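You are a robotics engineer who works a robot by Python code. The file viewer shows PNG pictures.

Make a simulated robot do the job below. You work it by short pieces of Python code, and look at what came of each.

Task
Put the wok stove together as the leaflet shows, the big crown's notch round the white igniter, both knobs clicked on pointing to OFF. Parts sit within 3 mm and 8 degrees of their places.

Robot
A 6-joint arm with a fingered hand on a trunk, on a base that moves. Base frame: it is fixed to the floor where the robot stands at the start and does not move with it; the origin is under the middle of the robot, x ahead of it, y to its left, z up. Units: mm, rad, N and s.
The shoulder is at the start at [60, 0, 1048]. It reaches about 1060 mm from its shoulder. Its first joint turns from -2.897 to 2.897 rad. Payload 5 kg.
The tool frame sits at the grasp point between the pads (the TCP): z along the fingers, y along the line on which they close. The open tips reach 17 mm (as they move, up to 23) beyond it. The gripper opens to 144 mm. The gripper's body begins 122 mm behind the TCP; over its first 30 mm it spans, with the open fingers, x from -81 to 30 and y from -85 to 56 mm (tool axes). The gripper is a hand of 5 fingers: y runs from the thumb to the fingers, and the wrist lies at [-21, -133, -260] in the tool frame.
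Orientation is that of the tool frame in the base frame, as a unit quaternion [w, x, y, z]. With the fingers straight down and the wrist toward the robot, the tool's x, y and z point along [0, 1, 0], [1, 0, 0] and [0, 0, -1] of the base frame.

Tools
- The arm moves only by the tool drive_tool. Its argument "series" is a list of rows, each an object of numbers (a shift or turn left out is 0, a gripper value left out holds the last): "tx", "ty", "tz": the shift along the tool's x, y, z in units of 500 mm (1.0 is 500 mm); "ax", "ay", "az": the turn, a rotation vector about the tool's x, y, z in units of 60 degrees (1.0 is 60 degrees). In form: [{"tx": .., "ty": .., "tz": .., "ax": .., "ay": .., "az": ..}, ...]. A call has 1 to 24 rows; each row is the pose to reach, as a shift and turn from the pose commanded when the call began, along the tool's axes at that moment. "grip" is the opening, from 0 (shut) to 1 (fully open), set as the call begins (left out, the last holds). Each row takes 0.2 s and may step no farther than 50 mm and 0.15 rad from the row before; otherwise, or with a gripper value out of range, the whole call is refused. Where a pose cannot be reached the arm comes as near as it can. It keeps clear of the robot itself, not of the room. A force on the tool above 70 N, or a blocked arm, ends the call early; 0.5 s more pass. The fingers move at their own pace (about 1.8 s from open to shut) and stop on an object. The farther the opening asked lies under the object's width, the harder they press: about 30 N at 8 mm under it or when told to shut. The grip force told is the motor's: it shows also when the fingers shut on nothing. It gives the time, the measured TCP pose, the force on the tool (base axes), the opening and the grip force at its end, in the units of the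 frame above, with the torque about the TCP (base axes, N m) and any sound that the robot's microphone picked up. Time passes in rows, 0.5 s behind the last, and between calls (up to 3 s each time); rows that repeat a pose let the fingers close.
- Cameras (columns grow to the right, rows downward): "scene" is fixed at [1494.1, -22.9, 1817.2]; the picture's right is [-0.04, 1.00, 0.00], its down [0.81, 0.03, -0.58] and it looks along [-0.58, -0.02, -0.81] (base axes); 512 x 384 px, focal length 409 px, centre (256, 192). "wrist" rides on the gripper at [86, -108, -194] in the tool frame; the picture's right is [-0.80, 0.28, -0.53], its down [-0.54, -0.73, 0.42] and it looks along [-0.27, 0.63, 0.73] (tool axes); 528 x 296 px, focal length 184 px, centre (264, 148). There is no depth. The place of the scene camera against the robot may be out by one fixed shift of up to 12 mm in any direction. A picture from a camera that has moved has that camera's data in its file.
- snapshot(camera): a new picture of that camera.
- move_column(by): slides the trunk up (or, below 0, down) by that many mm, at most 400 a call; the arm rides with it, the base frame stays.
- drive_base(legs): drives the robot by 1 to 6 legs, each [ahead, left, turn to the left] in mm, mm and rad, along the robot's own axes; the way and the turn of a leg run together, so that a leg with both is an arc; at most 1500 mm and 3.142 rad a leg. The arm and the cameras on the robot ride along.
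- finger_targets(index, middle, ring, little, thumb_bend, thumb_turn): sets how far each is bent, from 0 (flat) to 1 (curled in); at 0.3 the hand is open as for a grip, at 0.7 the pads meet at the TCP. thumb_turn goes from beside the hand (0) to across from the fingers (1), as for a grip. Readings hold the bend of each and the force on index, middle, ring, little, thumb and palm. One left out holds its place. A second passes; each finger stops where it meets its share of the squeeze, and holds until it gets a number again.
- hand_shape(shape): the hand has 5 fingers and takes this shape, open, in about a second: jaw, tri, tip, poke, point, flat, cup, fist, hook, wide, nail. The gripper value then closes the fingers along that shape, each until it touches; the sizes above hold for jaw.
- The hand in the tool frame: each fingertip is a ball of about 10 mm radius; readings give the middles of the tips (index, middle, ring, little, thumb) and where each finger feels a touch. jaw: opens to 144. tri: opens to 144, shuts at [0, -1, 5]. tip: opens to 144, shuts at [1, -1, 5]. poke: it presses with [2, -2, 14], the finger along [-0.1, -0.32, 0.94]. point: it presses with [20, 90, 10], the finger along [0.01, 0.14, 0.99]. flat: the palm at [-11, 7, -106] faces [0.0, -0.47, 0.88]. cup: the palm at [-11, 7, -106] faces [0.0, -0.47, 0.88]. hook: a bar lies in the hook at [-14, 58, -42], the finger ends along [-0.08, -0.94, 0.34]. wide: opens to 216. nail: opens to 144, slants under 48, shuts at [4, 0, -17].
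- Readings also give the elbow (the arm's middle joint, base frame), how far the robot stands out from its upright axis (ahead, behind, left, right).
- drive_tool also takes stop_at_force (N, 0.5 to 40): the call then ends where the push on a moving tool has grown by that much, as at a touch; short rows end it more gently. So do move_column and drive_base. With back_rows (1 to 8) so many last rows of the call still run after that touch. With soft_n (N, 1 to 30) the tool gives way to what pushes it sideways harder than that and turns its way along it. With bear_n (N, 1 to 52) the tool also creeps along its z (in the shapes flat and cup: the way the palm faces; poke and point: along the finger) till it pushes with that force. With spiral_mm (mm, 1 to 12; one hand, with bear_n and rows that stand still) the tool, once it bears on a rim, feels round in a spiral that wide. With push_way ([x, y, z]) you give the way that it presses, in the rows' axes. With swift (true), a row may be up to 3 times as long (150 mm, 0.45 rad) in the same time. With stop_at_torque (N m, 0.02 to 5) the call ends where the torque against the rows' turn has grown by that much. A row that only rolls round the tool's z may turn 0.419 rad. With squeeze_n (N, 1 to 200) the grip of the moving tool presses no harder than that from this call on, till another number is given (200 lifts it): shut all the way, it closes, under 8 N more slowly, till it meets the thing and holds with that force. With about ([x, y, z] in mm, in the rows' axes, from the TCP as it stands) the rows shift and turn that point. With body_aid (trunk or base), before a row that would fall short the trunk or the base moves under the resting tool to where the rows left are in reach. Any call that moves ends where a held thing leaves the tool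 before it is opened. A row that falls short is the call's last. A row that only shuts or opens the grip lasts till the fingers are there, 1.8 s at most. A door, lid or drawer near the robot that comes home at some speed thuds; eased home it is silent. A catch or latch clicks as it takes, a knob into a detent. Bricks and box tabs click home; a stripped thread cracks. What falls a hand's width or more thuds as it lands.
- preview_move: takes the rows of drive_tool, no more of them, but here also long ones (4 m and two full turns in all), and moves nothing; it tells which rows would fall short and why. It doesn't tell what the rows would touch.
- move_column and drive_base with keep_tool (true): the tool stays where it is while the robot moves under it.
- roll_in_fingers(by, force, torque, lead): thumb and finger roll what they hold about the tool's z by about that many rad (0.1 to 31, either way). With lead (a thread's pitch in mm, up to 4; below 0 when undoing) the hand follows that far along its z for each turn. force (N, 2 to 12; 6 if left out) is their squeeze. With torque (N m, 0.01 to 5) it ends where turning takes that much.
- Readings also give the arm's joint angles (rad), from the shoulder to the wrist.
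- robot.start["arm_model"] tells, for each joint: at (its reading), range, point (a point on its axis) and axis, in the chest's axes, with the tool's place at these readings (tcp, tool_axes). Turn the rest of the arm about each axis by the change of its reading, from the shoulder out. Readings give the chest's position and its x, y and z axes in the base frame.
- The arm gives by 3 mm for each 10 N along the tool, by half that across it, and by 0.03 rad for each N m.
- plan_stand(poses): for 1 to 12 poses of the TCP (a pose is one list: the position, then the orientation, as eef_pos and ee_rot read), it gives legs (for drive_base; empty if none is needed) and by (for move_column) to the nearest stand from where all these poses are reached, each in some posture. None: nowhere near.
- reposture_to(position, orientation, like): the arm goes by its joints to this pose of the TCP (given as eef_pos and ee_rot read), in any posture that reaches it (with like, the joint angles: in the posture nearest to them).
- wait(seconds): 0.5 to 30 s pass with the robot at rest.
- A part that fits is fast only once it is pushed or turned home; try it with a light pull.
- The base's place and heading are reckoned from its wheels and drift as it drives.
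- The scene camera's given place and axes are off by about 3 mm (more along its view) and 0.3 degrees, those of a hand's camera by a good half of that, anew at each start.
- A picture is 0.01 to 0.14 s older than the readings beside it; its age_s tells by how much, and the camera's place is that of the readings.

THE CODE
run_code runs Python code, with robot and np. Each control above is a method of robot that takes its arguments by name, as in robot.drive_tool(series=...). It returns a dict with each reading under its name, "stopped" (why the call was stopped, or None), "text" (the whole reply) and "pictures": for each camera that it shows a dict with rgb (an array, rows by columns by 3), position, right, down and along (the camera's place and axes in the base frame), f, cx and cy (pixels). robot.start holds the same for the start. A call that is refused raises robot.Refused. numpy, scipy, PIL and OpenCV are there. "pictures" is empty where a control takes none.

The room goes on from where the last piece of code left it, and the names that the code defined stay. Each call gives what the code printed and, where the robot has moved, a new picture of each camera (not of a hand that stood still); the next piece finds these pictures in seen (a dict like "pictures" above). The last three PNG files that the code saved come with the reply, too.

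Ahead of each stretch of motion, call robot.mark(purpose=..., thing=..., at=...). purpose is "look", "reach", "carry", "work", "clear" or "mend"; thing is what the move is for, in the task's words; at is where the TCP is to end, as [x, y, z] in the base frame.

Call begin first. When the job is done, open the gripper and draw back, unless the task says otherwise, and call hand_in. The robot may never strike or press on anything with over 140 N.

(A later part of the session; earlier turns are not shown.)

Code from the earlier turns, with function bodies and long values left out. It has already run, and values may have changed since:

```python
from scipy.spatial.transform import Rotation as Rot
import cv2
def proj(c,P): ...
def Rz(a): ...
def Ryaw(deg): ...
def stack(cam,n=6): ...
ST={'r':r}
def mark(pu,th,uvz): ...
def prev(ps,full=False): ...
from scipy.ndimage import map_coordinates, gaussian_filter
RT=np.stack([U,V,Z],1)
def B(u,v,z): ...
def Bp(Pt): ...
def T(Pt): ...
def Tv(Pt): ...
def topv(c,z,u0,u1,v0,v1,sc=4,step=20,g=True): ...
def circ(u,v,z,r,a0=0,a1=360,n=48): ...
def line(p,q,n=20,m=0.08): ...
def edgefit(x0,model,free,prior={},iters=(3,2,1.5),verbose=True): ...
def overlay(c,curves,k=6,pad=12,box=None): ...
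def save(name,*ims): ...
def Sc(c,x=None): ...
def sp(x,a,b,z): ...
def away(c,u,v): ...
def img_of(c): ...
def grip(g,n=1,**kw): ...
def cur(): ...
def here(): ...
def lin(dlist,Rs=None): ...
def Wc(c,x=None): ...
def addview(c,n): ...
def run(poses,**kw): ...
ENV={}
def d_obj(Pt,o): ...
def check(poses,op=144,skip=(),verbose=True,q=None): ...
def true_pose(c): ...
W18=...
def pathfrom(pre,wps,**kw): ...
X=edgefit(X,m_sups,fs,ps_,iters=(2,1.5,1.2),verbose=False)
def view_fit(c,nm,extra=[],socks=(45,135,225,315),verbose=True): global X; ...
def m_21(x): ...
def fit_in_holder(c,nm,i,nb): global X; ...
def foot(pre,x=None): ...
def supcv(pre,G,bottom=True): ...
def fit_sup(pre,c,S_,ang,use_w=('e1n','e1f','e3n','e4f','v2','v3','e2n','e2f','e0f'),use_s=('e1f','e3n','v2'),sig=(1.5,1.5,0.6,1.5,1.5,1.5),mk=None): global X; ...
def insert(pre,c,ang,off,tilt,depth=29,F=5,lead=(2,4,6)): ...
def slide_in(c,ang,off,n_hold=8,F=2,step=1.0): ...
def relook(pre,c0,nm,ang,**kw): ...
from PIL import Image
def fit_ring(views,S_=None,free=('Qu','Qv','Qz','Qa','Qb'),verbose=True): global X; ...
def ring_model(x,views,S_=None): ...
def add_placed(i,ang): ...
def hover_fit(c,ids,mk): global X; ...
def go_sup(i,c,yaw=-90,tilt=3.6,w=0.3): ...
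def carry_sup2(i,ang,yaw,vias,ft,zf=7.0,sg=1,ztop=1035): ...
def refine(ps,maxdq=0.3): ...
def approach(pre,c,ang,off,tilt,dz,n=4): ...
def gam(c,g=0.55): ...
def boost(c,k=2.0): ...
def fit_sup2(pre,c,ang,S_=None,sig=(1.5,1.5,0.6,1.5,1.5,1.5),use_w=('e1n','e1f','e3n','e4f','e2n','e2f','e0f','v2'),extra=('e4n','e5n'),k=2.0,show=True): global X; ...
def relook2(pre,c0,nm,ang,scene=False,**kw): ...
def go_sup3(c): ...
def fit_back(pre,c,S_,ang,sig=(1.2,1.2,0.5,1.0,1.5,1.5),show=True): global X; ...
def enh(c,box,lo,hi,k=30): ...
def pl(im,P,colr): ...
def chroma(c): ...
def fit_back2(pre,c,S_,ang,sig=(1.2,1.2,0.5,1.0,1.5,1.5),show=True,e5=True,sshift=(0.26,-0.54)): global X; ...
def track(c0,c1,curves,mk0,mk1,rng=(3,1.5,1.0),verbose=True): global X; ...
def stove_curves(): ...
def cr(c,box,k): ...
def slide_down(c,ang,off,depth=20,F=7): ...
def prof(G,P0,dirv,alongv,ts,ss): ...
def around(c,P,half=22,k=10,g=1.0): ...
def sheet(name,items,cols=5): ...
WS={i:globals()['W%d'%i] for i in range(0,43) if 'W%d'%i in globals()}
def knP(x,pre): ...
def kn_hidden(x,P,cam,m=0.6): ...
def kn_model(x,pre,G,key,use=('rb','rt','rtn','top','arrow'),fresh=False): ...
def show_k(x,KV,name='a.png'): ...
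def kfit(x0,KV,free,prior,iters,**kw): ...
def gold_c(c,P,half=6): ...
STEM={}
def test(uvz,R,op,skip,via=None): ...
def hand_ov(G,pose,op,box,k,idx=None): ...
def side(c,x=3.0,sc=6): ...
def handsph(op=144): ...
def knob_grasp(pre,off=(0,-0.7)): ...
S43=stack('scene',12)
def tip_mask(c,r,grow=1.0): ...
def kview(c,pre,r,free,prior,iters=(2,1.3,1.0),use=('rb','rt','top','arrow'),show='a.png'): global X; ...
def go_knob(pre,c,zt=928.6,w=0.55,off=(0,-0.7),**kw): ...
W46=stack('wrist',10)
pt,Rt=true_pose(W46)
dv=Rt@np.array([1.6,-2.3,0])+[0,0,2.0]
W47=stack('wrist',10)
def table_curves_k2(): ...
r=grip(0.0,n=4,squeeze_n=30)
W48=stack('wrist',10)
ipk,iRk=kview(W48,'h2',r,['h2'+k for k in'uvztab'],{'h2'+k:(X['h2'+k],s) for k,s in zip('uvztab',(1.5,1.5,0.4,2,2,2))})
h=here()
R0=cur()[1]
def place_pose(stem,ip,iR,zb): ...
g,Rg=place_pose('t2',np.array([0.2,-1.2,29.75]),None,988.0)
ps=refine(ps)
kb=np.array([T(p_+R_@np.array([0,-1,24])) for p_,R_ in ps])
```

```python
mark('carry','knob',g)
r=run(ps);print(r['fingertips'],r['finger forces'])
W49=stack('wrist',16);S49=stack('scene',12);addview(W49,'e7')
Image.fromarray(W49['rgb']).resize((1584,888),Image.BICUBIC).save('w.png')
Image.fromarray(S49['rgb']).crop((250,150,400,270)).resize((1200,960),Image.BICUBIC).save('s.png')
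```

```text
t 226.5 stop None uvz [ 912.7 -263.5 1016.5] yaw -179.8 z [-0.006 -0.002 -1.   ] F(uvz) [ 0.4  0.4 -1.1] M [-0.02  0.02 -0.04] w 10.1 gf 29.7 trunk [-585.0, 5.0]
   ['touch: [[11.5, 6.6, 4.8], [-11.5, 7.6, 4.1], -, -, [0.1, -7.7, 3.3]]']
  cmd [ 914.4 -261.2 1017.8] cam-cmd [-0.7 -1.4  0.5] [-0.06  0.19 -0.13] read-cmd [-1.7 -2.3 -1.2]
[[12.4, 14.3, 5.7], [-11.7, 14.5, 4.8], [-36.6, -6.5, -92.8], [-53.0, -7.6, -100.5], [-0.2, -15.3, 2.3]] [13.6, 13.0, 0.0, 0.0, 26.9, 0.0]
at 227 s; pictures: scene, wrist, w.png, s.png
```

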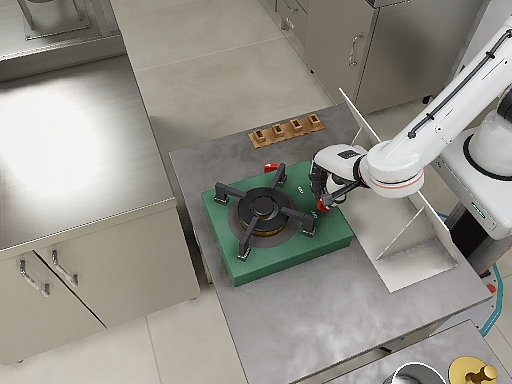

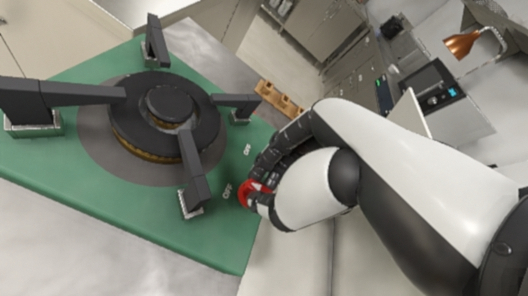

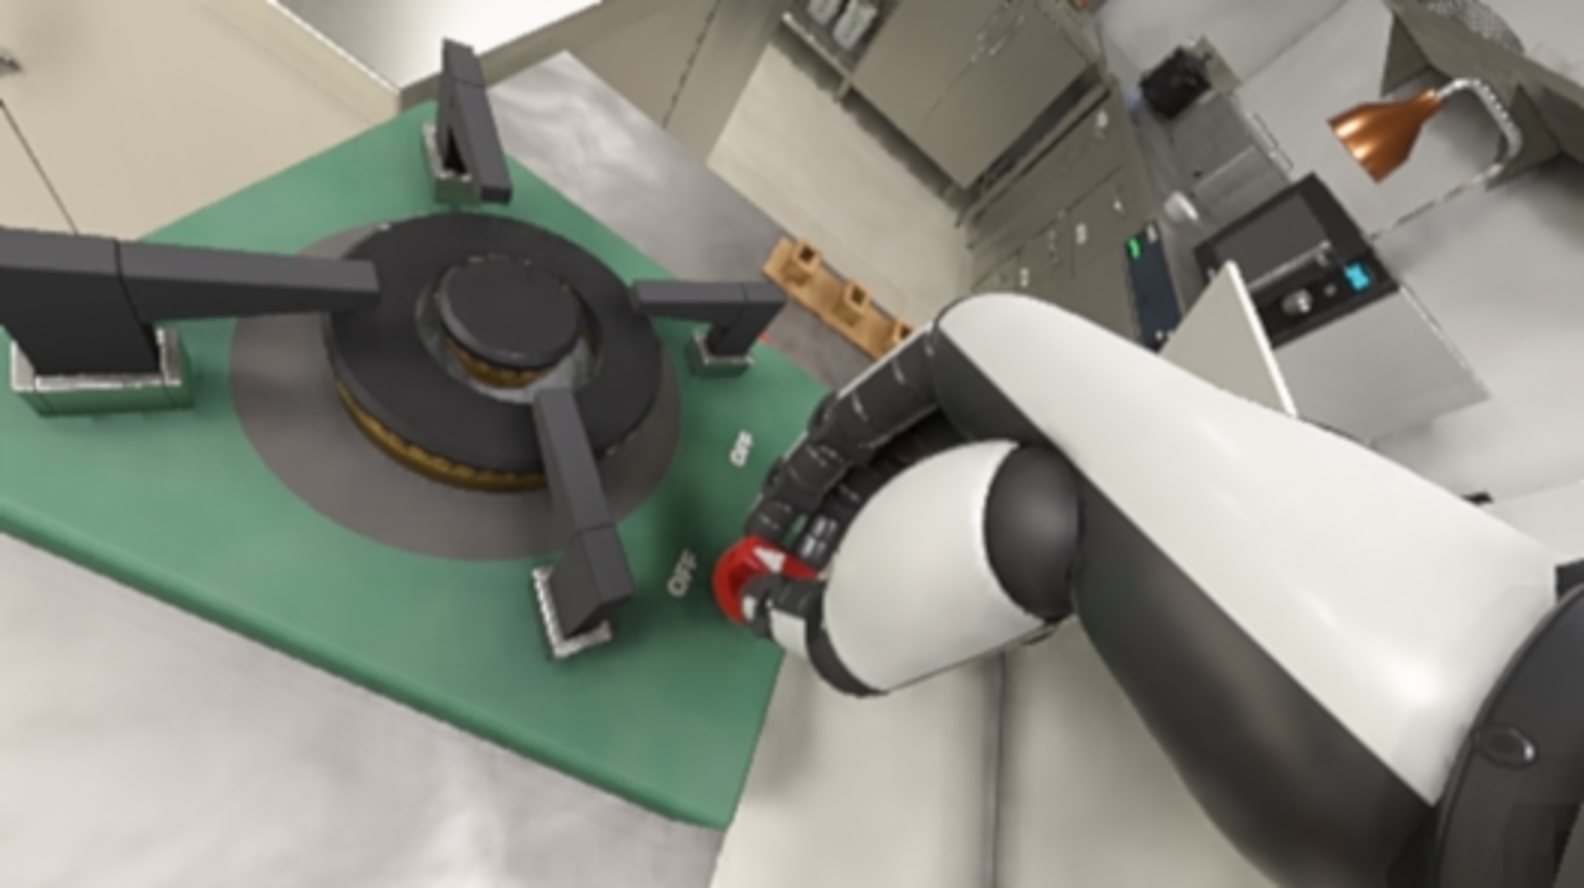

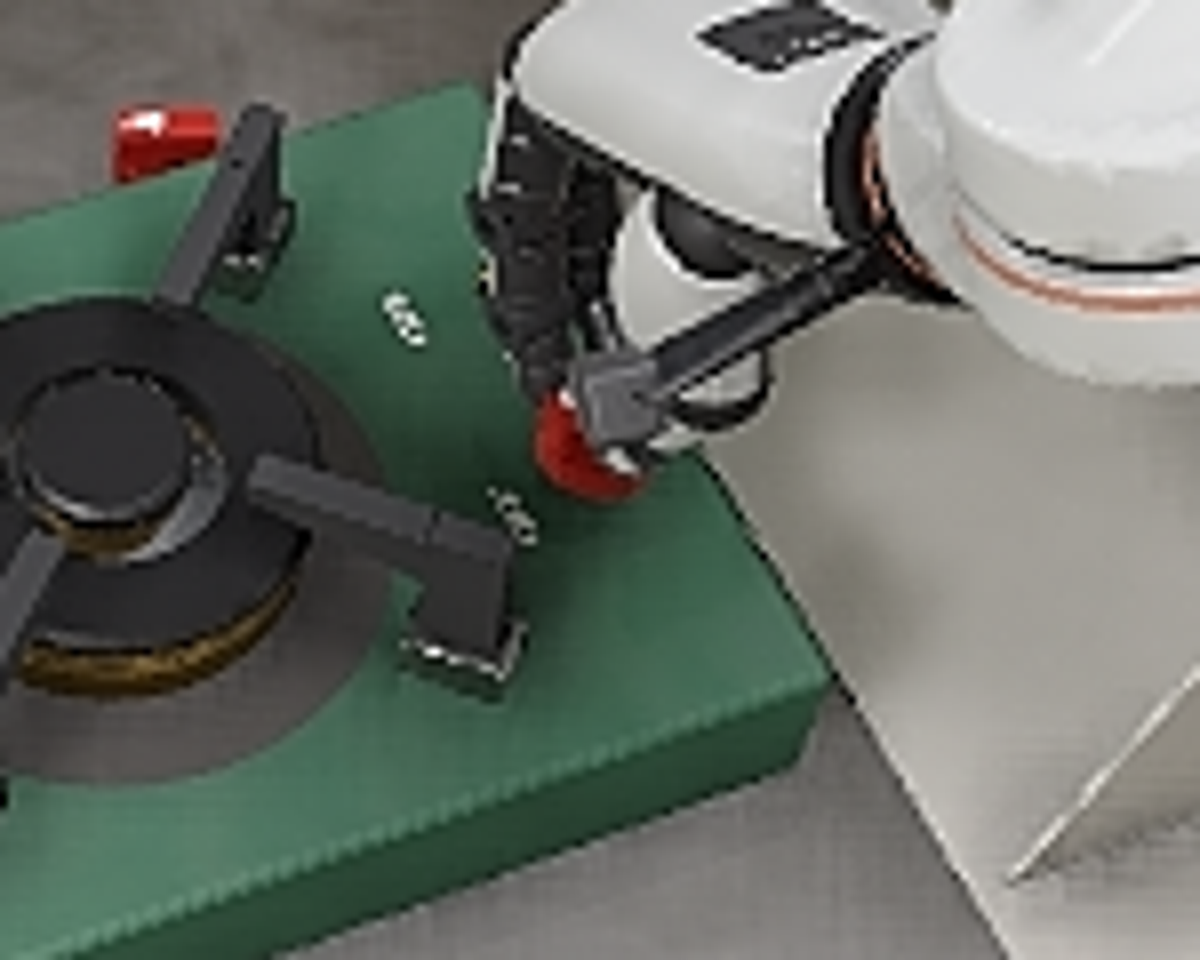

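```python
def label_c(G,u0,v0):
    us=np.arange(u0-19,u0+19,0.25);vs=np.arange(v0-11,v0+11,0.25);U,V=np.meshgrid(us,vs,indexing='ij')
    uv=proj(G,Bp(np.stack([U,V,np.full_like(U,X['bz']+0.1)],-1)))
    if uv[...,0].min()<1 or uv[...,1].min()<1 or uv[...,0].max()>G['rgb'].shape[1]-1 or uv[...,1].max()>G['rgb'].shape[0]-1:return None
    f=img_of(G);s=np.stack([map_coordinates(f[...,k],[uv[...,1]-.5,uv[...,0]-.5],order=3) for k in range(3)],-1)
    bg=np.median(np.concatenate([s[0],s[-1],s[:,0],s[:,-1]]),0);q=s/bg
    al=(q[...,0]-q[...,1]);il=np.clip(q[...,1]-(al)*( (255/bg[1])/(255/bg[0])*1.0),0.2,None)
    w=np.clip(al/np.maximum(il,0.3),0,None);w=np.clip(w-0.12*w.max(),0,None)
    return np.array([(w*U).sum(),(w*V).sum()])/w.sum()
for u0 in(836,915.5):
    rows=[(i,label_c(Wc(WS[i]),u0,-299)) for i in(6,7,10,11,14,15,18,19,22,23,24,25,28,29,30,33,34)]
    print([(i,tuple(a.round(1).tolist())) for i,a in rows if a is not None])
save('b.png',topv(Wc(W18),969.4,800,950,-330,-240,sc=6,step=10))
for k in'uvztab':X['h2'+k]=X['k2'+k]
L=view_fit(W49,'e7',[cv2.convexHull(proj(Wc(W49),Bp(circ(915,-262,990,26)[0])).astype(np.float32))[:,0]])
print([label_c(Wc(W49),u0,-299) for u0 in(836,915.5)],T(true_pose(W49)[0]))
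save('a.png',overlay(Wc(W49),[l[2] for l in L],6,pad=10))
```

```text
[(6, (835.9, -290.6)), (7, (835.9, -290.6)), (14, (835.3, -290.6)), (15, (835.6, -290.6)), (18, (835.9, -290.6)), (19, (835.7, -290.6)), (22, (835.9, -290.6)), (23, (835.9, -290.6)), (24, (835.9, -290.6)), (25, (835.8, -290.6)), (28, (836.0, -290.6)), (29, (835.9, -290.7)), (30, (836.3, -290.7)), (33, (836.6, -290.8)), (34, (836.1, -290.7))]
[(6, (916.2, -290.7)), (7, (915.8, -290.7)), (10, (915.7, -290.6)), (11, (915.6, -290.6)), (14, (915.8, -290.6)), (15, (915.9, -290.7)), (18, (916.0, -290.6)), (19, (915.8, -290.6)), (22, (915.7, -290.7)), (23, (915.6, -290.7)), (24, (915.8, -290.7)), (25, (915.7, -290.7)), (28, (916.0, -290.7)), (29, (915.6, -290.7)), (30, (915.9, -290.8)), (33, (915.8, -299.0)), (34, (917.7, -299.7))]
e7_x=-1.56(0.57)  e7_y=-0.40(0.50)  e7_z=-0.94(0.56)  e7_a=-0.01(0.11)  e7_b=0.05(0.13)  e7_c=0.03(0.10)
disc:20 0.08/0.12  ko45:4 -0.29/0.26  ki45:0 0.00/0.00  ko135:0 0.00/0.00  ki135:0 0.00/0.00  ko225:2 -0.16/0.13  ki225:0 0.00/0.00  ko315:3 -0.20/0.09  ki315:0 0.00/0.00
[array([ 836.422, -290.756]), array([ 917.192, -291.866])] [ 912.107 -262.29  1017.335]
at 227 s; pictures: b.png, a.png
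```

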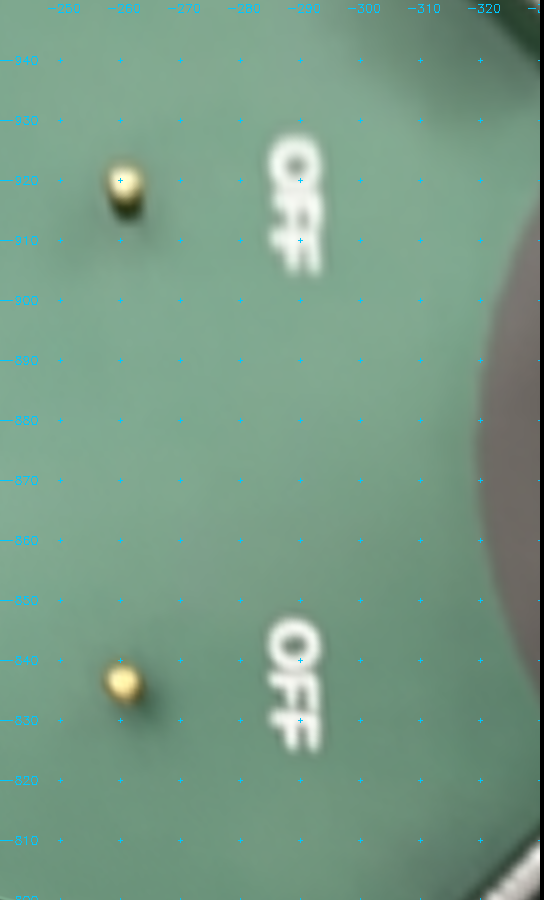

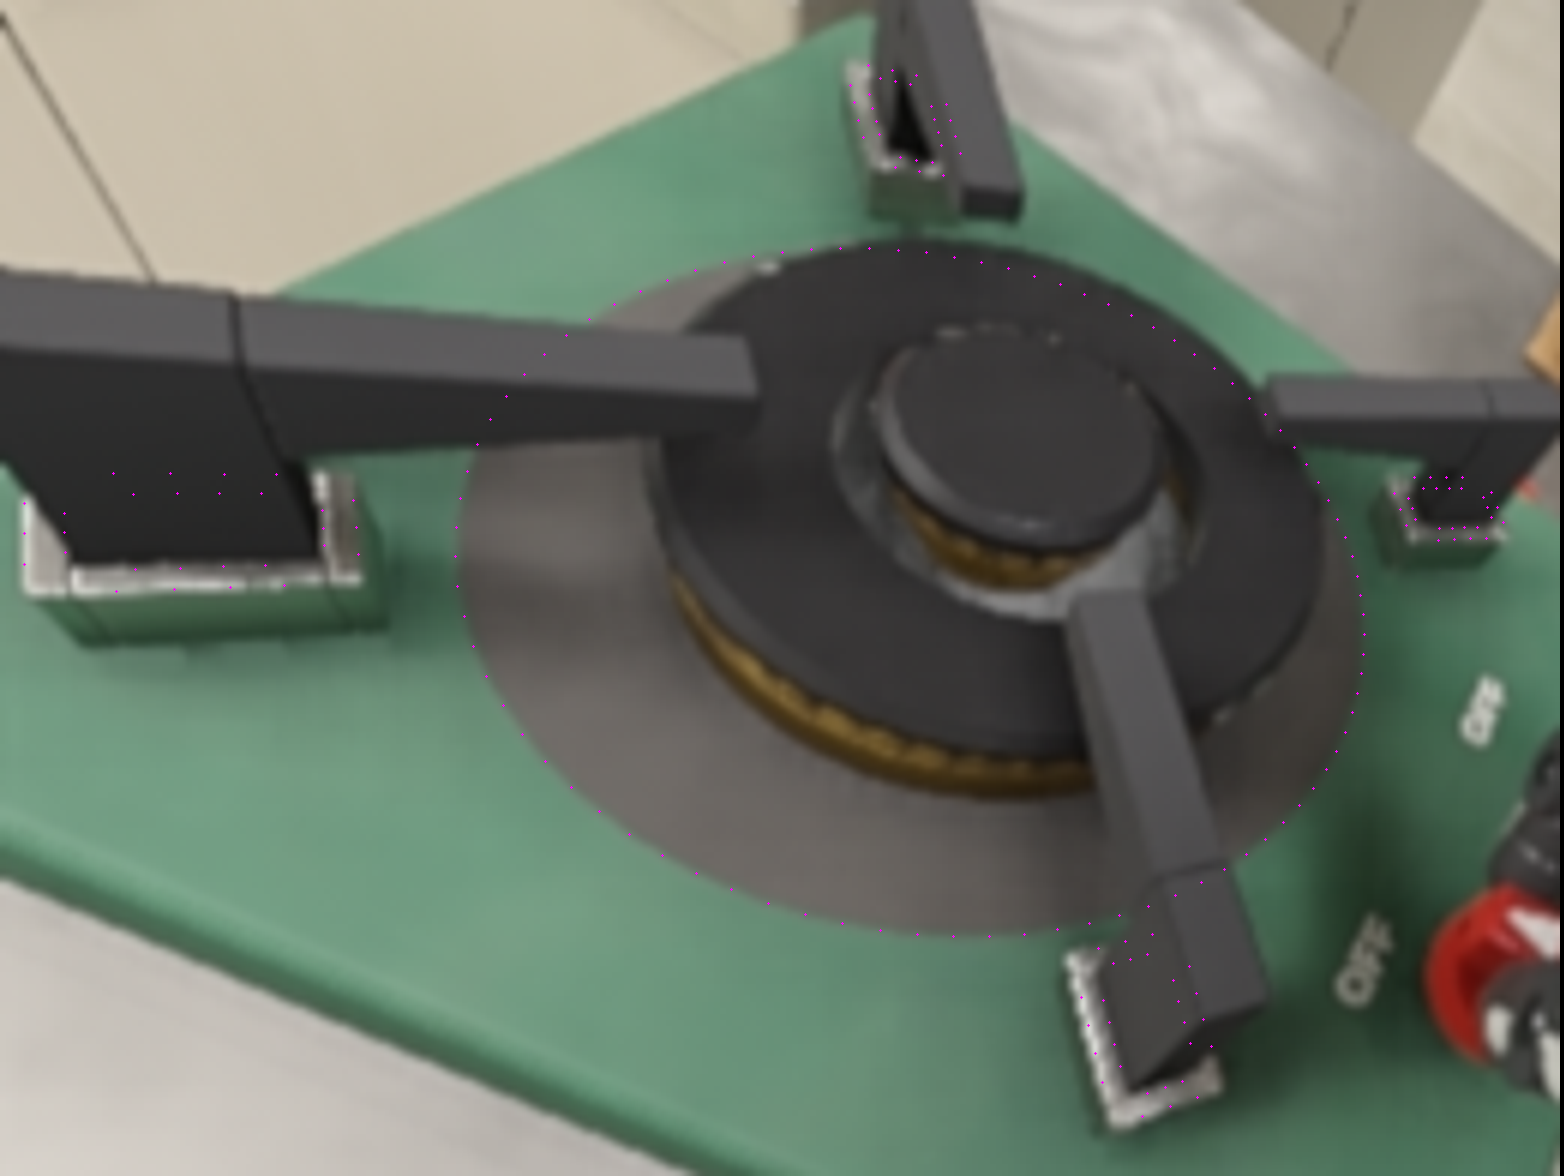

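```python
def label_c(G,u0,v0=-289.2):
    us=np.arange(-18,18.1,0.25);vs=np.arange(-10,10.1,0.25);U,V=np.meshgrid(us,vs,indexing='ij')
    uv=proj(G,Bp(np.stack([U+u0,V+v0,np.full_like(U,X['bz']+0.1)],-1)))
    if uv[...,0].min()<1 or uv[...,1].min()<1 or uv[...,0].max()>G['rgb'].shape[1]-1 or uv[...,1].max()>G['rgb'].shape[0]-1:return None
    s=map_coordinates(img_of(G)[...,0],[uv[...,1]-.5,uv[...,0]-.5],order=3)
    out=(np.abs(U)>15.5)|(np.abs(V)>8);A=np.stack([U**i*V**j for i in range(4) for j in range(3) if i+j<=3 and j<2],-1)
    co=np.linalg.lstsq(A[out],np.log(np.clip(s[out],0.5,None)),rcond=None)[0];w=s/np.exp(A@co)-1
    w=np.clip(w-0.1*w.max(),0,None)*(~out);return np.array([u0+(w*U).sum()/w.sum(),v0+(w*V).sum()/w.sum()])
LAB={}
for u0 in(836,915.7):
    rows=[(i,label_c(Wc(WS[i]),u0)) for i in(6,7,10,11,14,15,18,19,22,23,24,25,28,29,30)];rows=[(i,a) for i,a in rows if a is not None]
    LAB[u0]=np.median([a for i,a in rows],0);print(LAB[u0],np.std([a for i,a in rows],0))
print('W49 label offsets',[label_c(Wc(W49),u0)-LAB[u0] for u0 in LAB])
def set_kn_from_hand(pre,c,ip,iR):
    p_,Rt=true_pose(c);o=T(p_+Rt@ip);t,b,a=Rot.from_matrix(RT.T@Rt@iR).as_euler('ZYX',degrees=True)
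    X.update({pre+'u':o[0],pre+'v':o[1],pre+'z':o[2],pre+'t':t,pre+'a':a,pre+'b':b})
def thumb_mask(c,r,grow=0.3):
    G=Wc(c);p_,R_=true_pose(c);m=np.ones((296,528),np.uint8);tp=np.array(r['fingertips'],float)
    for a,b,rr in[(tp[4],tp[4]+[1,-16,-18],10),(tp[4]+[1,-16,-18],tp[4]+[3,-20,-46],11.5)]:
        for t in np.linspace(0,1,6):
            P_=p_+R_@(a+(b-a)*t);uv=proj(G,P_);cv2.circle(m,(int(uv[0]*16),int(uv[1]*16)),int(16*(rr*G['f']/((P_-G['position'])@G['along'])+grow)),0,-1,8,4)
    return cv2.distanceTransform(m,cv2.DIST_L2,3)+2.5
def kn_held(c,S_,pre,r,sig=(1.2,1.2,0.4,2,2,2),show=True):
    global X
    mk=thumb_mask(c,r);key=(pre,c['nm'],'v');cb=boost(c,1.5);kn_model(X,pre,Wc(c),key,fresh=True)
    def m(x):
        L=[(n_,Wc(cb,x),cv,mk) for n_,cv in kn_model(x,pre,Wc(c,x),key,('rb','arrow'))]
        if S_ is not None:
            S=Sc(boost(S_,1.5),x);o,R=knP(x,pre);a=away(S,o[0],o[1])+180;P_,t_=circ(0,0,0,x['nrb'],a-70,a+45,9);Rl=R@Rz(-np.radians(x[pre+'t']));L+=[('s',S,(P_@Rl.T+o,t_@Rl.T),None)]
        return L
    X=edgefit(X,m,[pre+k for k in'uvztab'],{pre+k:(X[pre+k],s) for k,s in zip('uvztab',sig)},iters=(1.8,1.2,1.0))
    p_,R_=true_pose(c);o,R=knP(X,pre);ip=R_.T@(Bp(o)-p_);iR=R_.T@RT@R
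    print('knob bottom',o,'in hand',ip,np.degrees(Rot.from_matrix(iR@np.diag([1,-1,-1])).as_rotvec()))
    if show:
        L=m(X);ims=[overlay(Wc(cb),[l[2] for l in L if l[0]!='s'],18,pad=8)]
        if S_ is not None:ims+=[overlay(L[-1][1],[L[-1][2]],24,pad=10)]
        save('a.png',*ims)
    return ip,iR
r49=ST['r'];set_kn_from_hand('h2',W49,ipk,iRk);print('by hand',knP(X,'h2')[0]-STEM['t2'])
ipa,iRa=kn_held(W49,None,'h2',r49,show=False);print('wrist',knP(X,'h2')[0]-STEM['t2'])
set_kn_from_hand('h2',W49,ipk,iRk)
ipb,iRb=kn_held(W49,S49,'h2',r49);print('both',knP(X,'h2')[0]-STEM['t2'])
print('stem in scene',gold_c({**S43,'nm':None} and S43,STEM['t2']) if False else '')
```

```text
[ 836.141 -289.486] [0.178 0.072]
[ 916.235 -289.594] [0.127 0.077]
W49 label offsets [array([ 0.669, -0.171]), array([ 0.862, -0.204])]
by hand [-2.408 -1.052  6.578]
h2u=913.07(0.31)  h2v=-262.24(0.22)  h2z=987.63(0.40)  h2t=-90.67(1.53)  h2a=3.25(0.97)  h2b=0.69(0.66)
rb:17 -0.01/0.11  arrowL:5 0.03/0.06  arrowR:5 -0.06/0.09  arrowB:3 0.00/0.01
knob bottom [ 913.067 -262.244  987.631] in hand [-0.075 -1.086 29.7  ] [ 3.497 -0.73   0.59 ]
wrist [-2.569 -0.843  6.631]
h2u=913.04(0.31)  h2v=-262.21(0.22)  h2z=987.70(0.42)  h2t=-90.54(1.51)  h2a=3.19(0.97)  h2b=0.71(0.66)
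rb:17 -0.05/0.13  arrowL:5 0.04/0.06  arrowR:5 -0.06/0.10  arrowB:3 -0.02/0.01  s:9 0.18/0.26
knob bottom [ 913.042 -262.209  987.703] in hand [-0.11  -1.061 29.628] [ 3.433 -0.751  0.465]
both [-2.594 -0.808  6.703]
stem in scene
at 227 s; pictures: a.png
```

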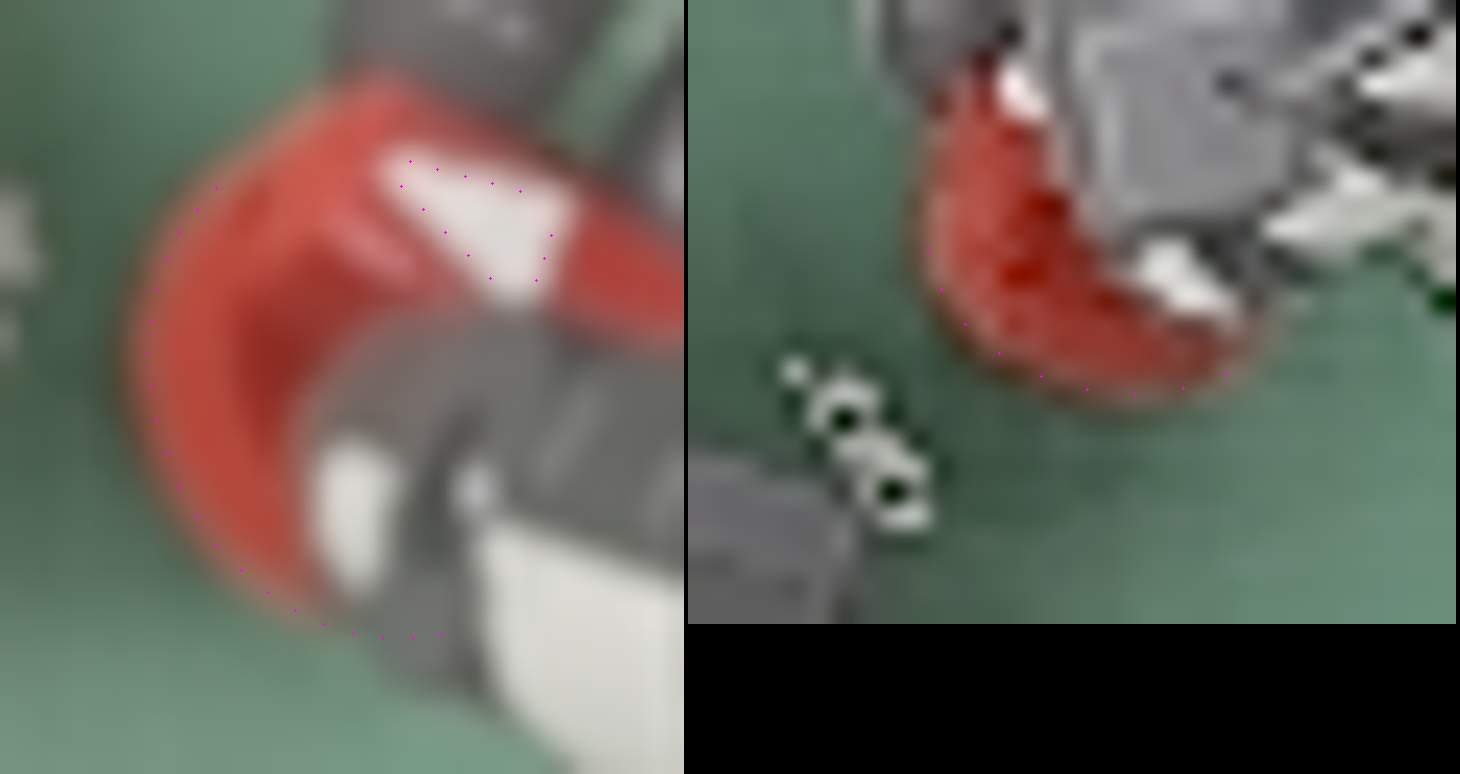

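```python
STEM['t2'][:2]=(915.85,-261.35);STEM['t1'][:2]=(835.9,-261.15)
def kn_move(pre,c,duv,tilt,zs,n=3,**kw):
    """tilt=(a,b,t) to take out, in the knob's axes"""
    pt,Rt=true_pose(c);ST['cmd']=(pt,Rt);o,R=knP(X,pre);f=Bp(o);Rk=RT@Rz(np.radians(X[pre+'t']));rv=-Rk@np.radians(tilt);dv=RT@np.array([*duv,0]);ps=[]
    for i,z in enumerate(zs):
        t=min(1,(i+1)/n);Rr=Rot.from_rotvec(rv*t).as_matrix();ps.append((f+Rr@(pt-f)+dv*t-[0,0,z],Rr@Rt))
    return run(ps,**kw)
def kn_look(pre,nm,ip,iR,stem,r,scene=True):
    c=stack('wrist',16);S_=stack('scene',12) if scene else None;addview(c,nm)
    view_fit(c,nm,[cv2.convexHull(proj(Wc(c),Bp(circ(*STEM[stem][:2],990,26)[0])).astype(np.float32))[:,0]],verbose=False)
    lo=[label_c(Wc(c),u0)-LAB[u0] for u0 in LAB];print('labels',lo,'tcp',T(true_pose(c)[0]))
    set_kn_from_hand(pre,c,ip,iR);print('by hand',knP(X,pre)[0]-STEM[stem])
    a=kn_held(c,S_,pre,r,sig=(.8,.8,.4,1,1,1));print('offset',knP(X,pre)[0]-STEM[stem],'t a b',[round(X[pre+k],2) for k in'tab']);return c,a
mark('carry','knob',(915,-261,1014))
r=kn_move('h2',W49,(2.4,0.4),(2.4,0.4,-0.5),(0.8,1.8,2.8,3.6),stop_at_force=5)
W50,(ipk,iRk)=kn_look('h2','e8',ipb,iRb,'t2',r)
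```

```text
t 227.6 stop None uvz [ 916.2 -263.9 1012.4] yaw -179.4 z [-0.041 -0.01  -0.999] F(uvz) [ 0.4 -0.5  0.5] M [-0.01  0.02 -0.02] w 10.1 gf 30.3 trunk [-585.0, 5.0]
   ['touch: [[12.2, 7.3, 5.1], [-12.5, 7.2, 4.6], -, -, [0.4, -7.3, 4.2]]']
  cmd [ 915.8 -261.7 1013.7] cam-cmd [ 1.6 -0.8 -1.4] [-0.1  -0.29  0.06] read-cmd [ 0.4 -2.2 -1.3]
labels [array([ 0.905, -0.641]), array([ 1.654, -0.56 ])] tcp [ 915.67  -262.291 1012.948]
by hand [-0.386 -1.136  2.303]
h2u=915.50(0.29)  h2v=-262.51(0.21)  h2z=983.38(0.39)  h2t=-90.06(0.89)  h2a=1.07(0.67)  h2b=0.46(0.58)
rb:17 -0.06/0.15  arrowL:5 0.06/0.10  arrowR:5 -0.07/0.10  arrowB:3 -0.05/0.06  s:8 0.17/0.18
knob bottom [ 915.504 -262.51   983.378] in hand [-0.084 -1.098 29.551] [ 3.52  -1.056  0.503]
offset [-0.346 -1.16   2.378] t a b [np.float64(-90.06), np.float64(1.07), np.float64(0.46)]
at 228 s; pictures: scene, wrist, a.png
```

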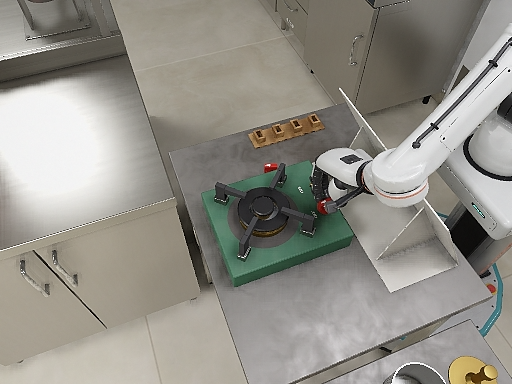

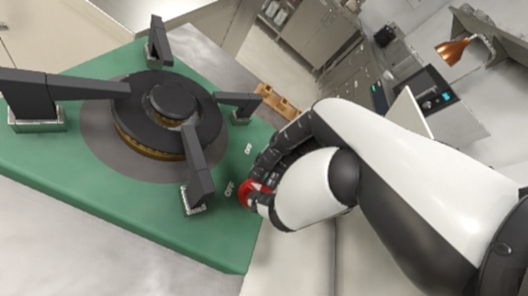

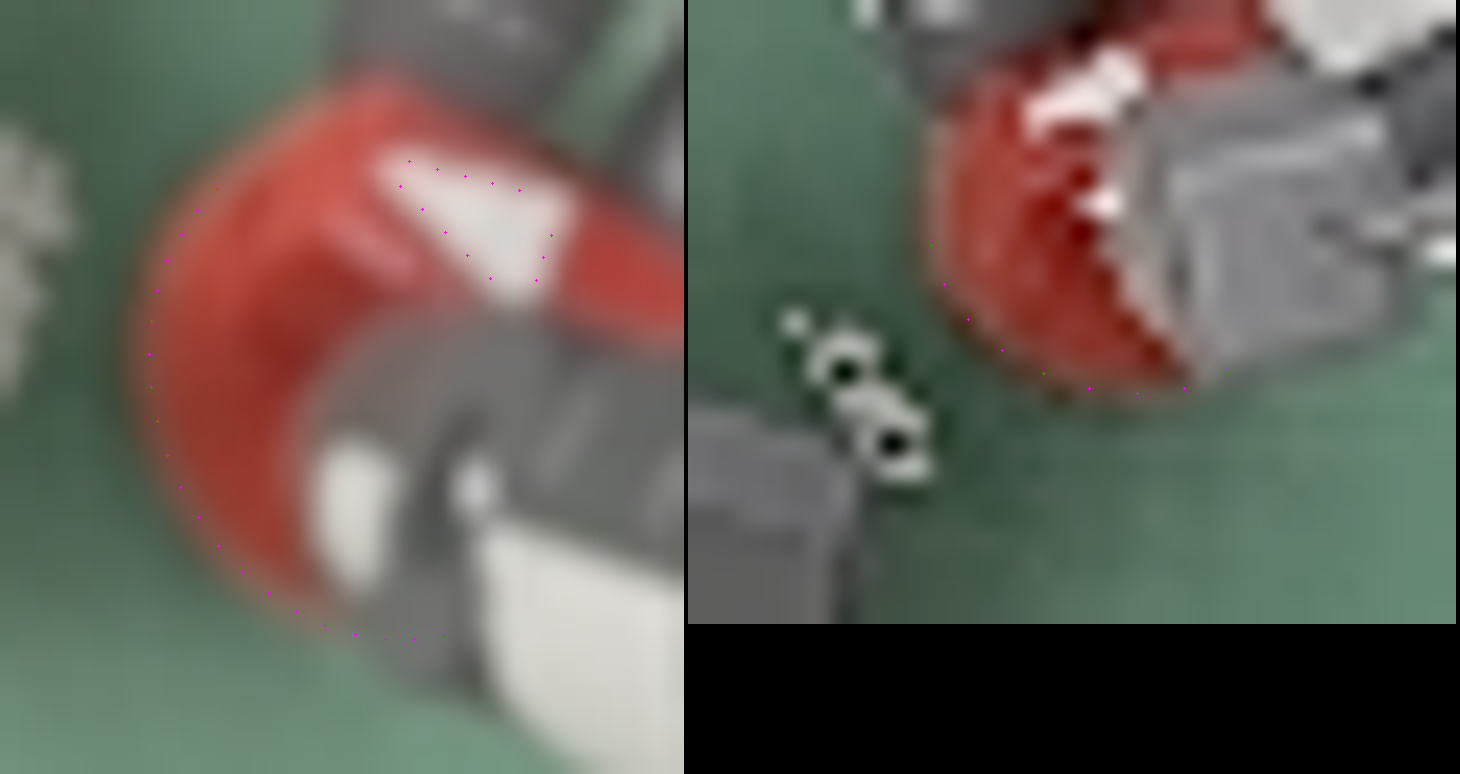

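```python
z0=knP(X,'h2')[0][2]
r=kn_move('h2',W50,(0.6,0.7),(0.5,0.2,0),(0.3,0.8,1.6,2.6,3.6,5,6.5,8,9.5,11,12.5,14),stop_at_force=6)
print(r['text'].split('\n')[-1],r['finger forces'])
W51,(ipc,iRc)=kn_look('h2','e9',ipk,iRk,'t2',r)
```

```text
t 230.4 stop None uvz [ 918.  -263.4  999.8] yaw -179.6 z [-0.053 -0.013 -0.998] F(uvz) [-2.6 -1.2  1.4] M [ 0.01 -0.02 -0.01] w 10.1 gf 29.8 trunk [-585.0, 5.0]
   ['touch: [[11.8, 6.7, 4.9], [-11.2, 7.6, 4.9], -, -, [0.0, -8.2, 5.1]]', 'heard: snap']
  cmd [ 916.5 -261.5  998.9] cam-cmd [ 0.1 -1.4  0.5] [ 0.03  0.21 -0.02] read-cmd [ 1.4 -1.9  0.9]
heard: snap [14.7, 14.6, 0.0, 0.1, 28.2, 0.0]
labels [array([-0.018,  0.205]), array([ 1.531, -0.36 ])] tcp [ 917.47  -261.141 1001.109]
by hand [ 1.069 -0.082 -9.456]
h2u=916.77(0.28)  h2v=-261.31(0.21)  h2z=971.60(0.38)  h2t=-90.07(0.88)  h2a=0.33(0.65)  h2b=0.32(0.56)
rb:15 -0.01/0.16  arrowL:5 0.04/0.08  arrowR:5 -0.05/0.10  arrowB:3 0.06/0.06  s:5 0.07/0.17
knob bottom [ 916.772 -261.313  971.595] in hand [-0.205 -0.949 29.507] [ 3.529 -1.05   0.504]
offset [ 0.922  0.037 -9.405] t a b [np.float64(-90.07), np.float64(0.33), np.float64(0.32)]
at 230 s; pictures: scene, wrist, a.png
```

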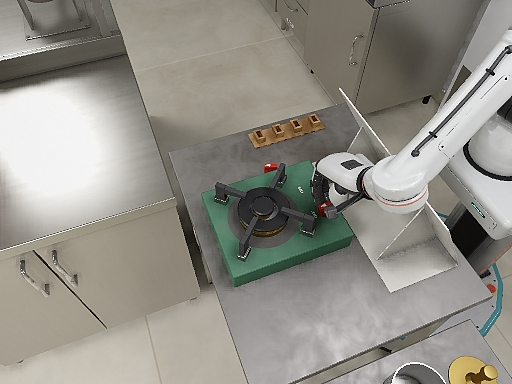

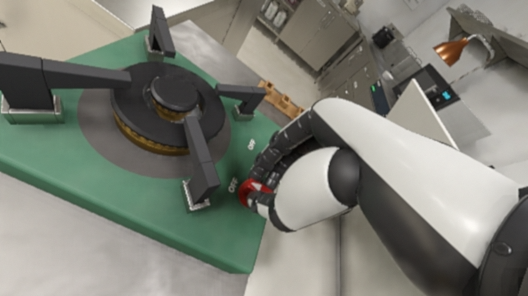

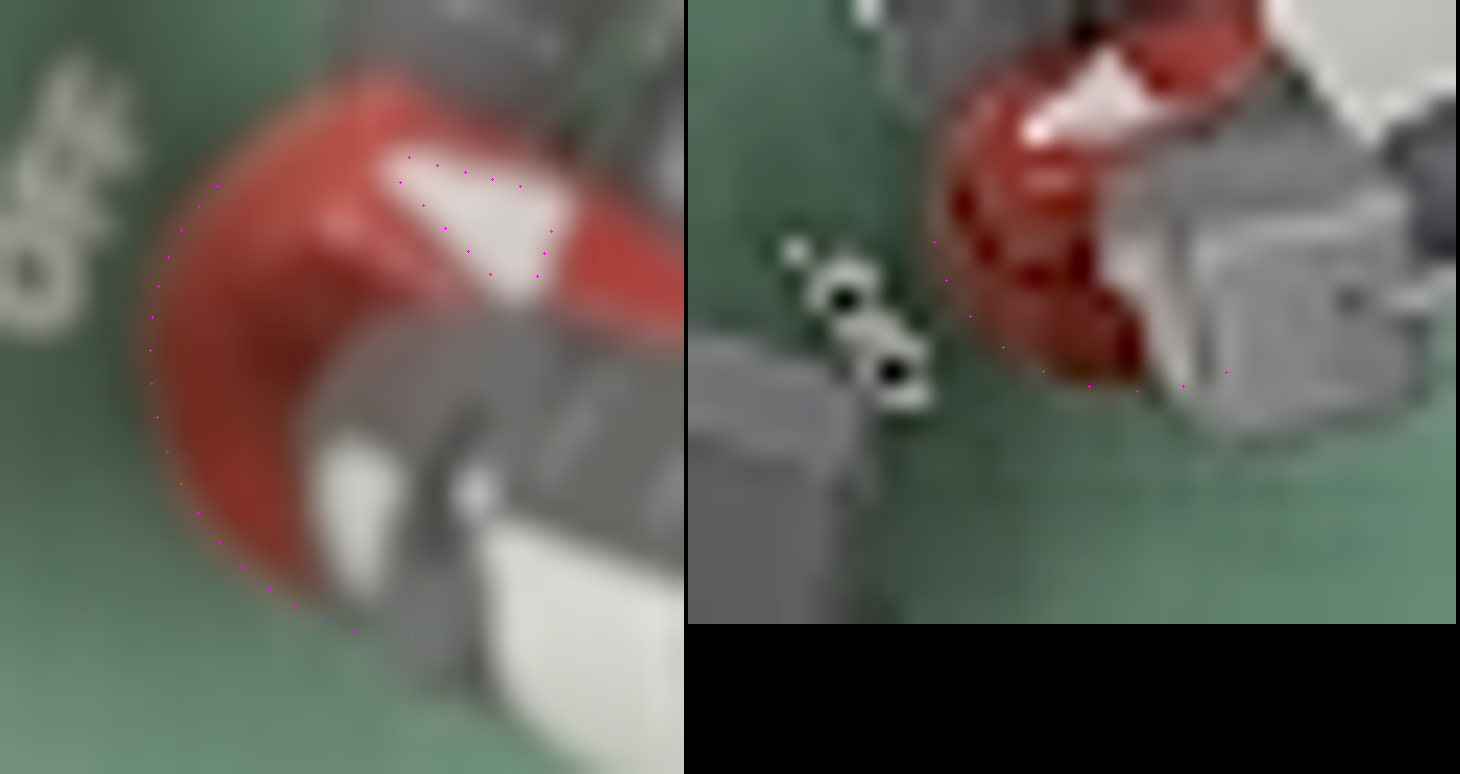

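```python
mark('work','knob',here()-[0,0,2])
r=kn_move('h2',W51,(-0.4,0.2),(0,0,0),(0.8,1.6,2.4,3.2,4.0),n=2,stop_at_force=10)
print(r['text'].split('\n')[-1],r['finger forces'])
W52,(ipc,iRc)=kn_look('h2','f1',ipc,iRc,'t2',r)
```

```text
t 232.3 stop stopped in row 5: the force on the tool changed by as much as was asked; the commanded pose now lies on the row's line, as far along as the tool got uvz [ 917.8 -263.5  999.9] yaw -179.7 z [-0.05  -0.011 -0.999] F(uvz) [-2.4 -0.1  2.1] M [ 0.01 -0.09 -0.04] w 10.0 gf 29.3 trunk [-585.0, 5.0]
   ['touch: [[12.5, 7.1, 4.5], [-11.8, 7.2, 4.8], -, -, [0.2, -8.6, 5.5]]', "stopped in row 5: the force on the tool changed by as much as was asked; the commanded pose now lies on the row's line, as far along as the tool got"]
  cmd [ 917.1 -260.9  997.1] cam-cmd [ 0.3 -0.3  3. ] [ 0.07 -0.28 -0.06] read-cmd [ 0.7 -2.6  2.8]
stopped in row 5: the force on the tool changed by as much as was asked; the commanded pose now lies on the row's line, as far along as the tool got [14.9, 14.6, 0.1, 0.0, 29.2, 0.0]
labels [array([0.804, 0.058]), array([ 1.903, -0.754])] tcp [ 917.094 -261.377 1000.521]
by hand [ 0.682 -0.207 -9.996]
h2u=916.77(0.28)  h2v=-261.60(0.20)  h2z=970.99(0.38)  h2t=-90.24(0.88)  h2a=0.54(0.65)  h2b=0.16(0.57)
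rb:17 -0.01/0.13  arrowL:5 0.03/0.12  arrowR:5 -0.04/0.10  arrowB:3 0.04/0.06  s:5 -0.18/0.44
knob bottom [ 916.773 -261.598  970.991] in hand [-0.163 -1.191 29.509] [ 3.471 -0.911  0.515]
offset [  0.923  -0.248 -10.009] t a b [np.float64(-90.24), np.float64(0.54), np.float64(0.16)]
at 232 s; pictures: scene, wrist, a.png
```

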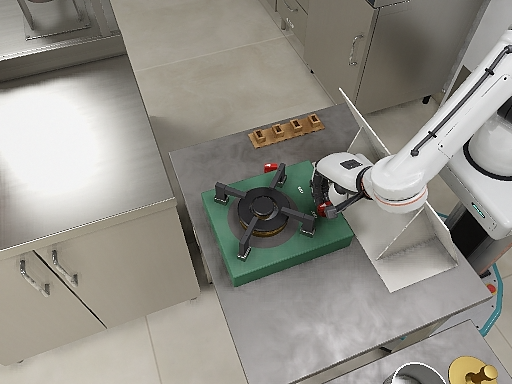

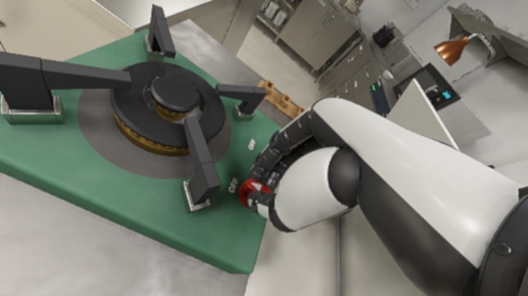

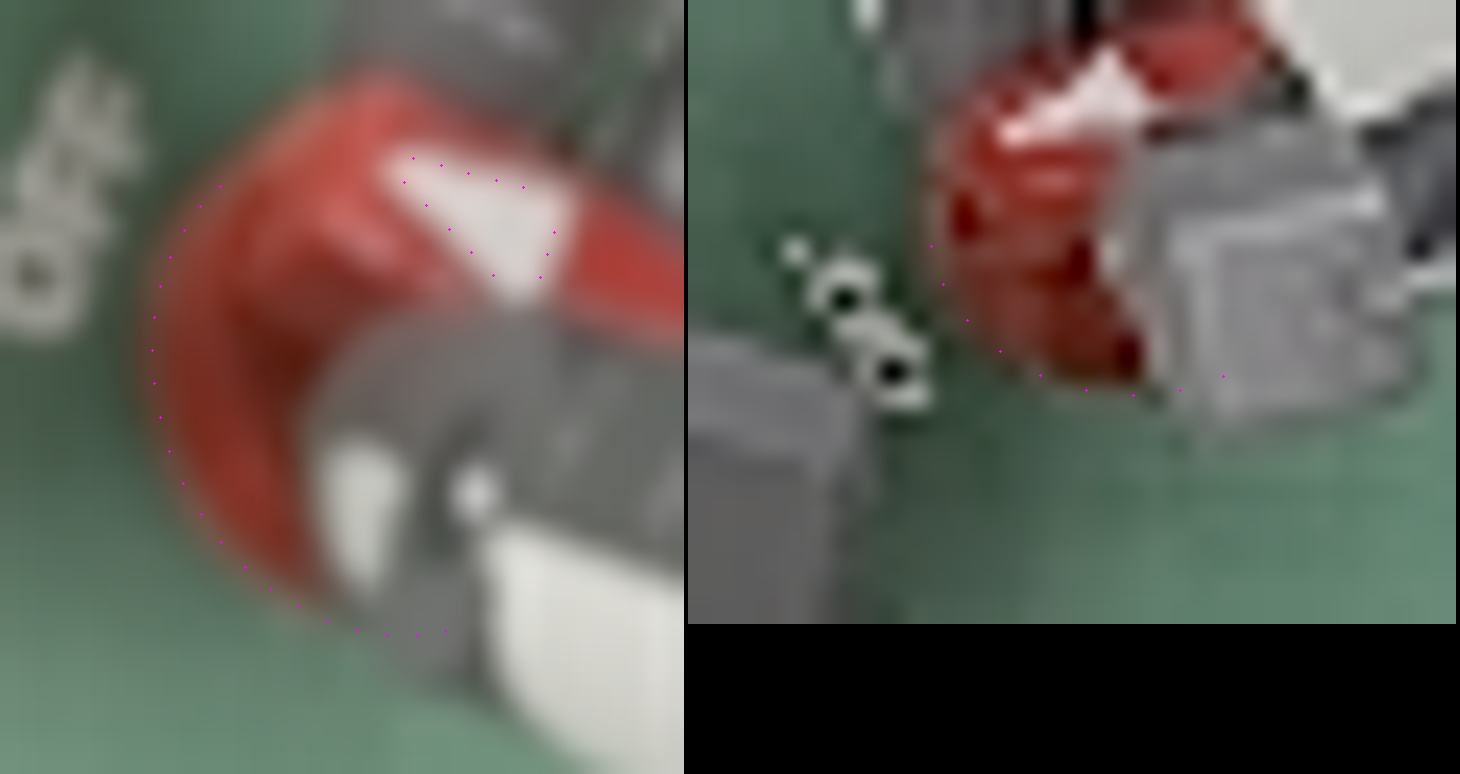

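```python
mark('work','knob',here()+[0,0,2])
r=run(lin([(0,0,0.7),(0,0,1.4),(0,0,1.9),(0,0,1.9),(0,0,1.9)]))
print(r['text'].split('\n')[-1],r['finger forces'],r.get('mean force'))
W53,(ipc,iRc)=kn_look('h2','f2',ipc,iRc,'t2',r)
```

```text
t 233.3 stop None uvz [ 917.8 -263.6 1000. ] yaw -179.6 z [-0.051 -0.009 -0.999] F(uvz) [-1.7  2.  -2.9] M [ 0.04 -0.06 -0.04] w 9.9 gf 29.6 trunk [-585.0, 5.0]
   ['mean force: [-2.43, 0.54, -2.85]', 'touch: [[11.6, 7.1, 5.0], [-12.0, 6.6, 4.6], -, -, [0.0, -8.1, 4.5]]']
  cmd [ 917.5 -262.  1001.9] cam-cmd [-0.1  0.7 -1.7] [ 0.11  0.04 -0.02] read-cmd [ 0.2 -1.6 -1.9]
chest axes: [[0.4266, -0.9044, -0.0009], [0.9044, 0.4266, -0.0004], [0.0008, -0.0007, 1.0]] [14.4, 14.1, 0.0, 0.0, 27.1, 0.1] [-2.43, 0.54, -2.85]
labels [array([ 0.538, -0.056]), array([ 1.793, -0.887])] tcp [ 917.025 -261.619 1000.578]
by hand [ 0.83  -0.404 -9.952]
h2u=916.79(0.28)  h2v=-261.68(0.20)  h2z=971.10(0.39)  h2t=-90.28(0.89)  h2a=0.67(0.65)  h2b=0.32(0.56)
rb:17 -0.03/0.14  arrowL:5 0.04/0.10  arrowR:5 -0.06/0.10  arrowB:3 0.04/0.06  s:4 0.27/0.30
knob bottom [ 916.791 -261.683  971.099] in hand [-0.233 -1.299 29.45 ] [ 3.651 -0.911  0.595]
offset [ 0.941 -0.333 -9.901] t a b [np.float64(-90.28), np.float64(0.67), np.float64(0.32)]
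at 233 s; pictures: scene, wrist, a.png
```

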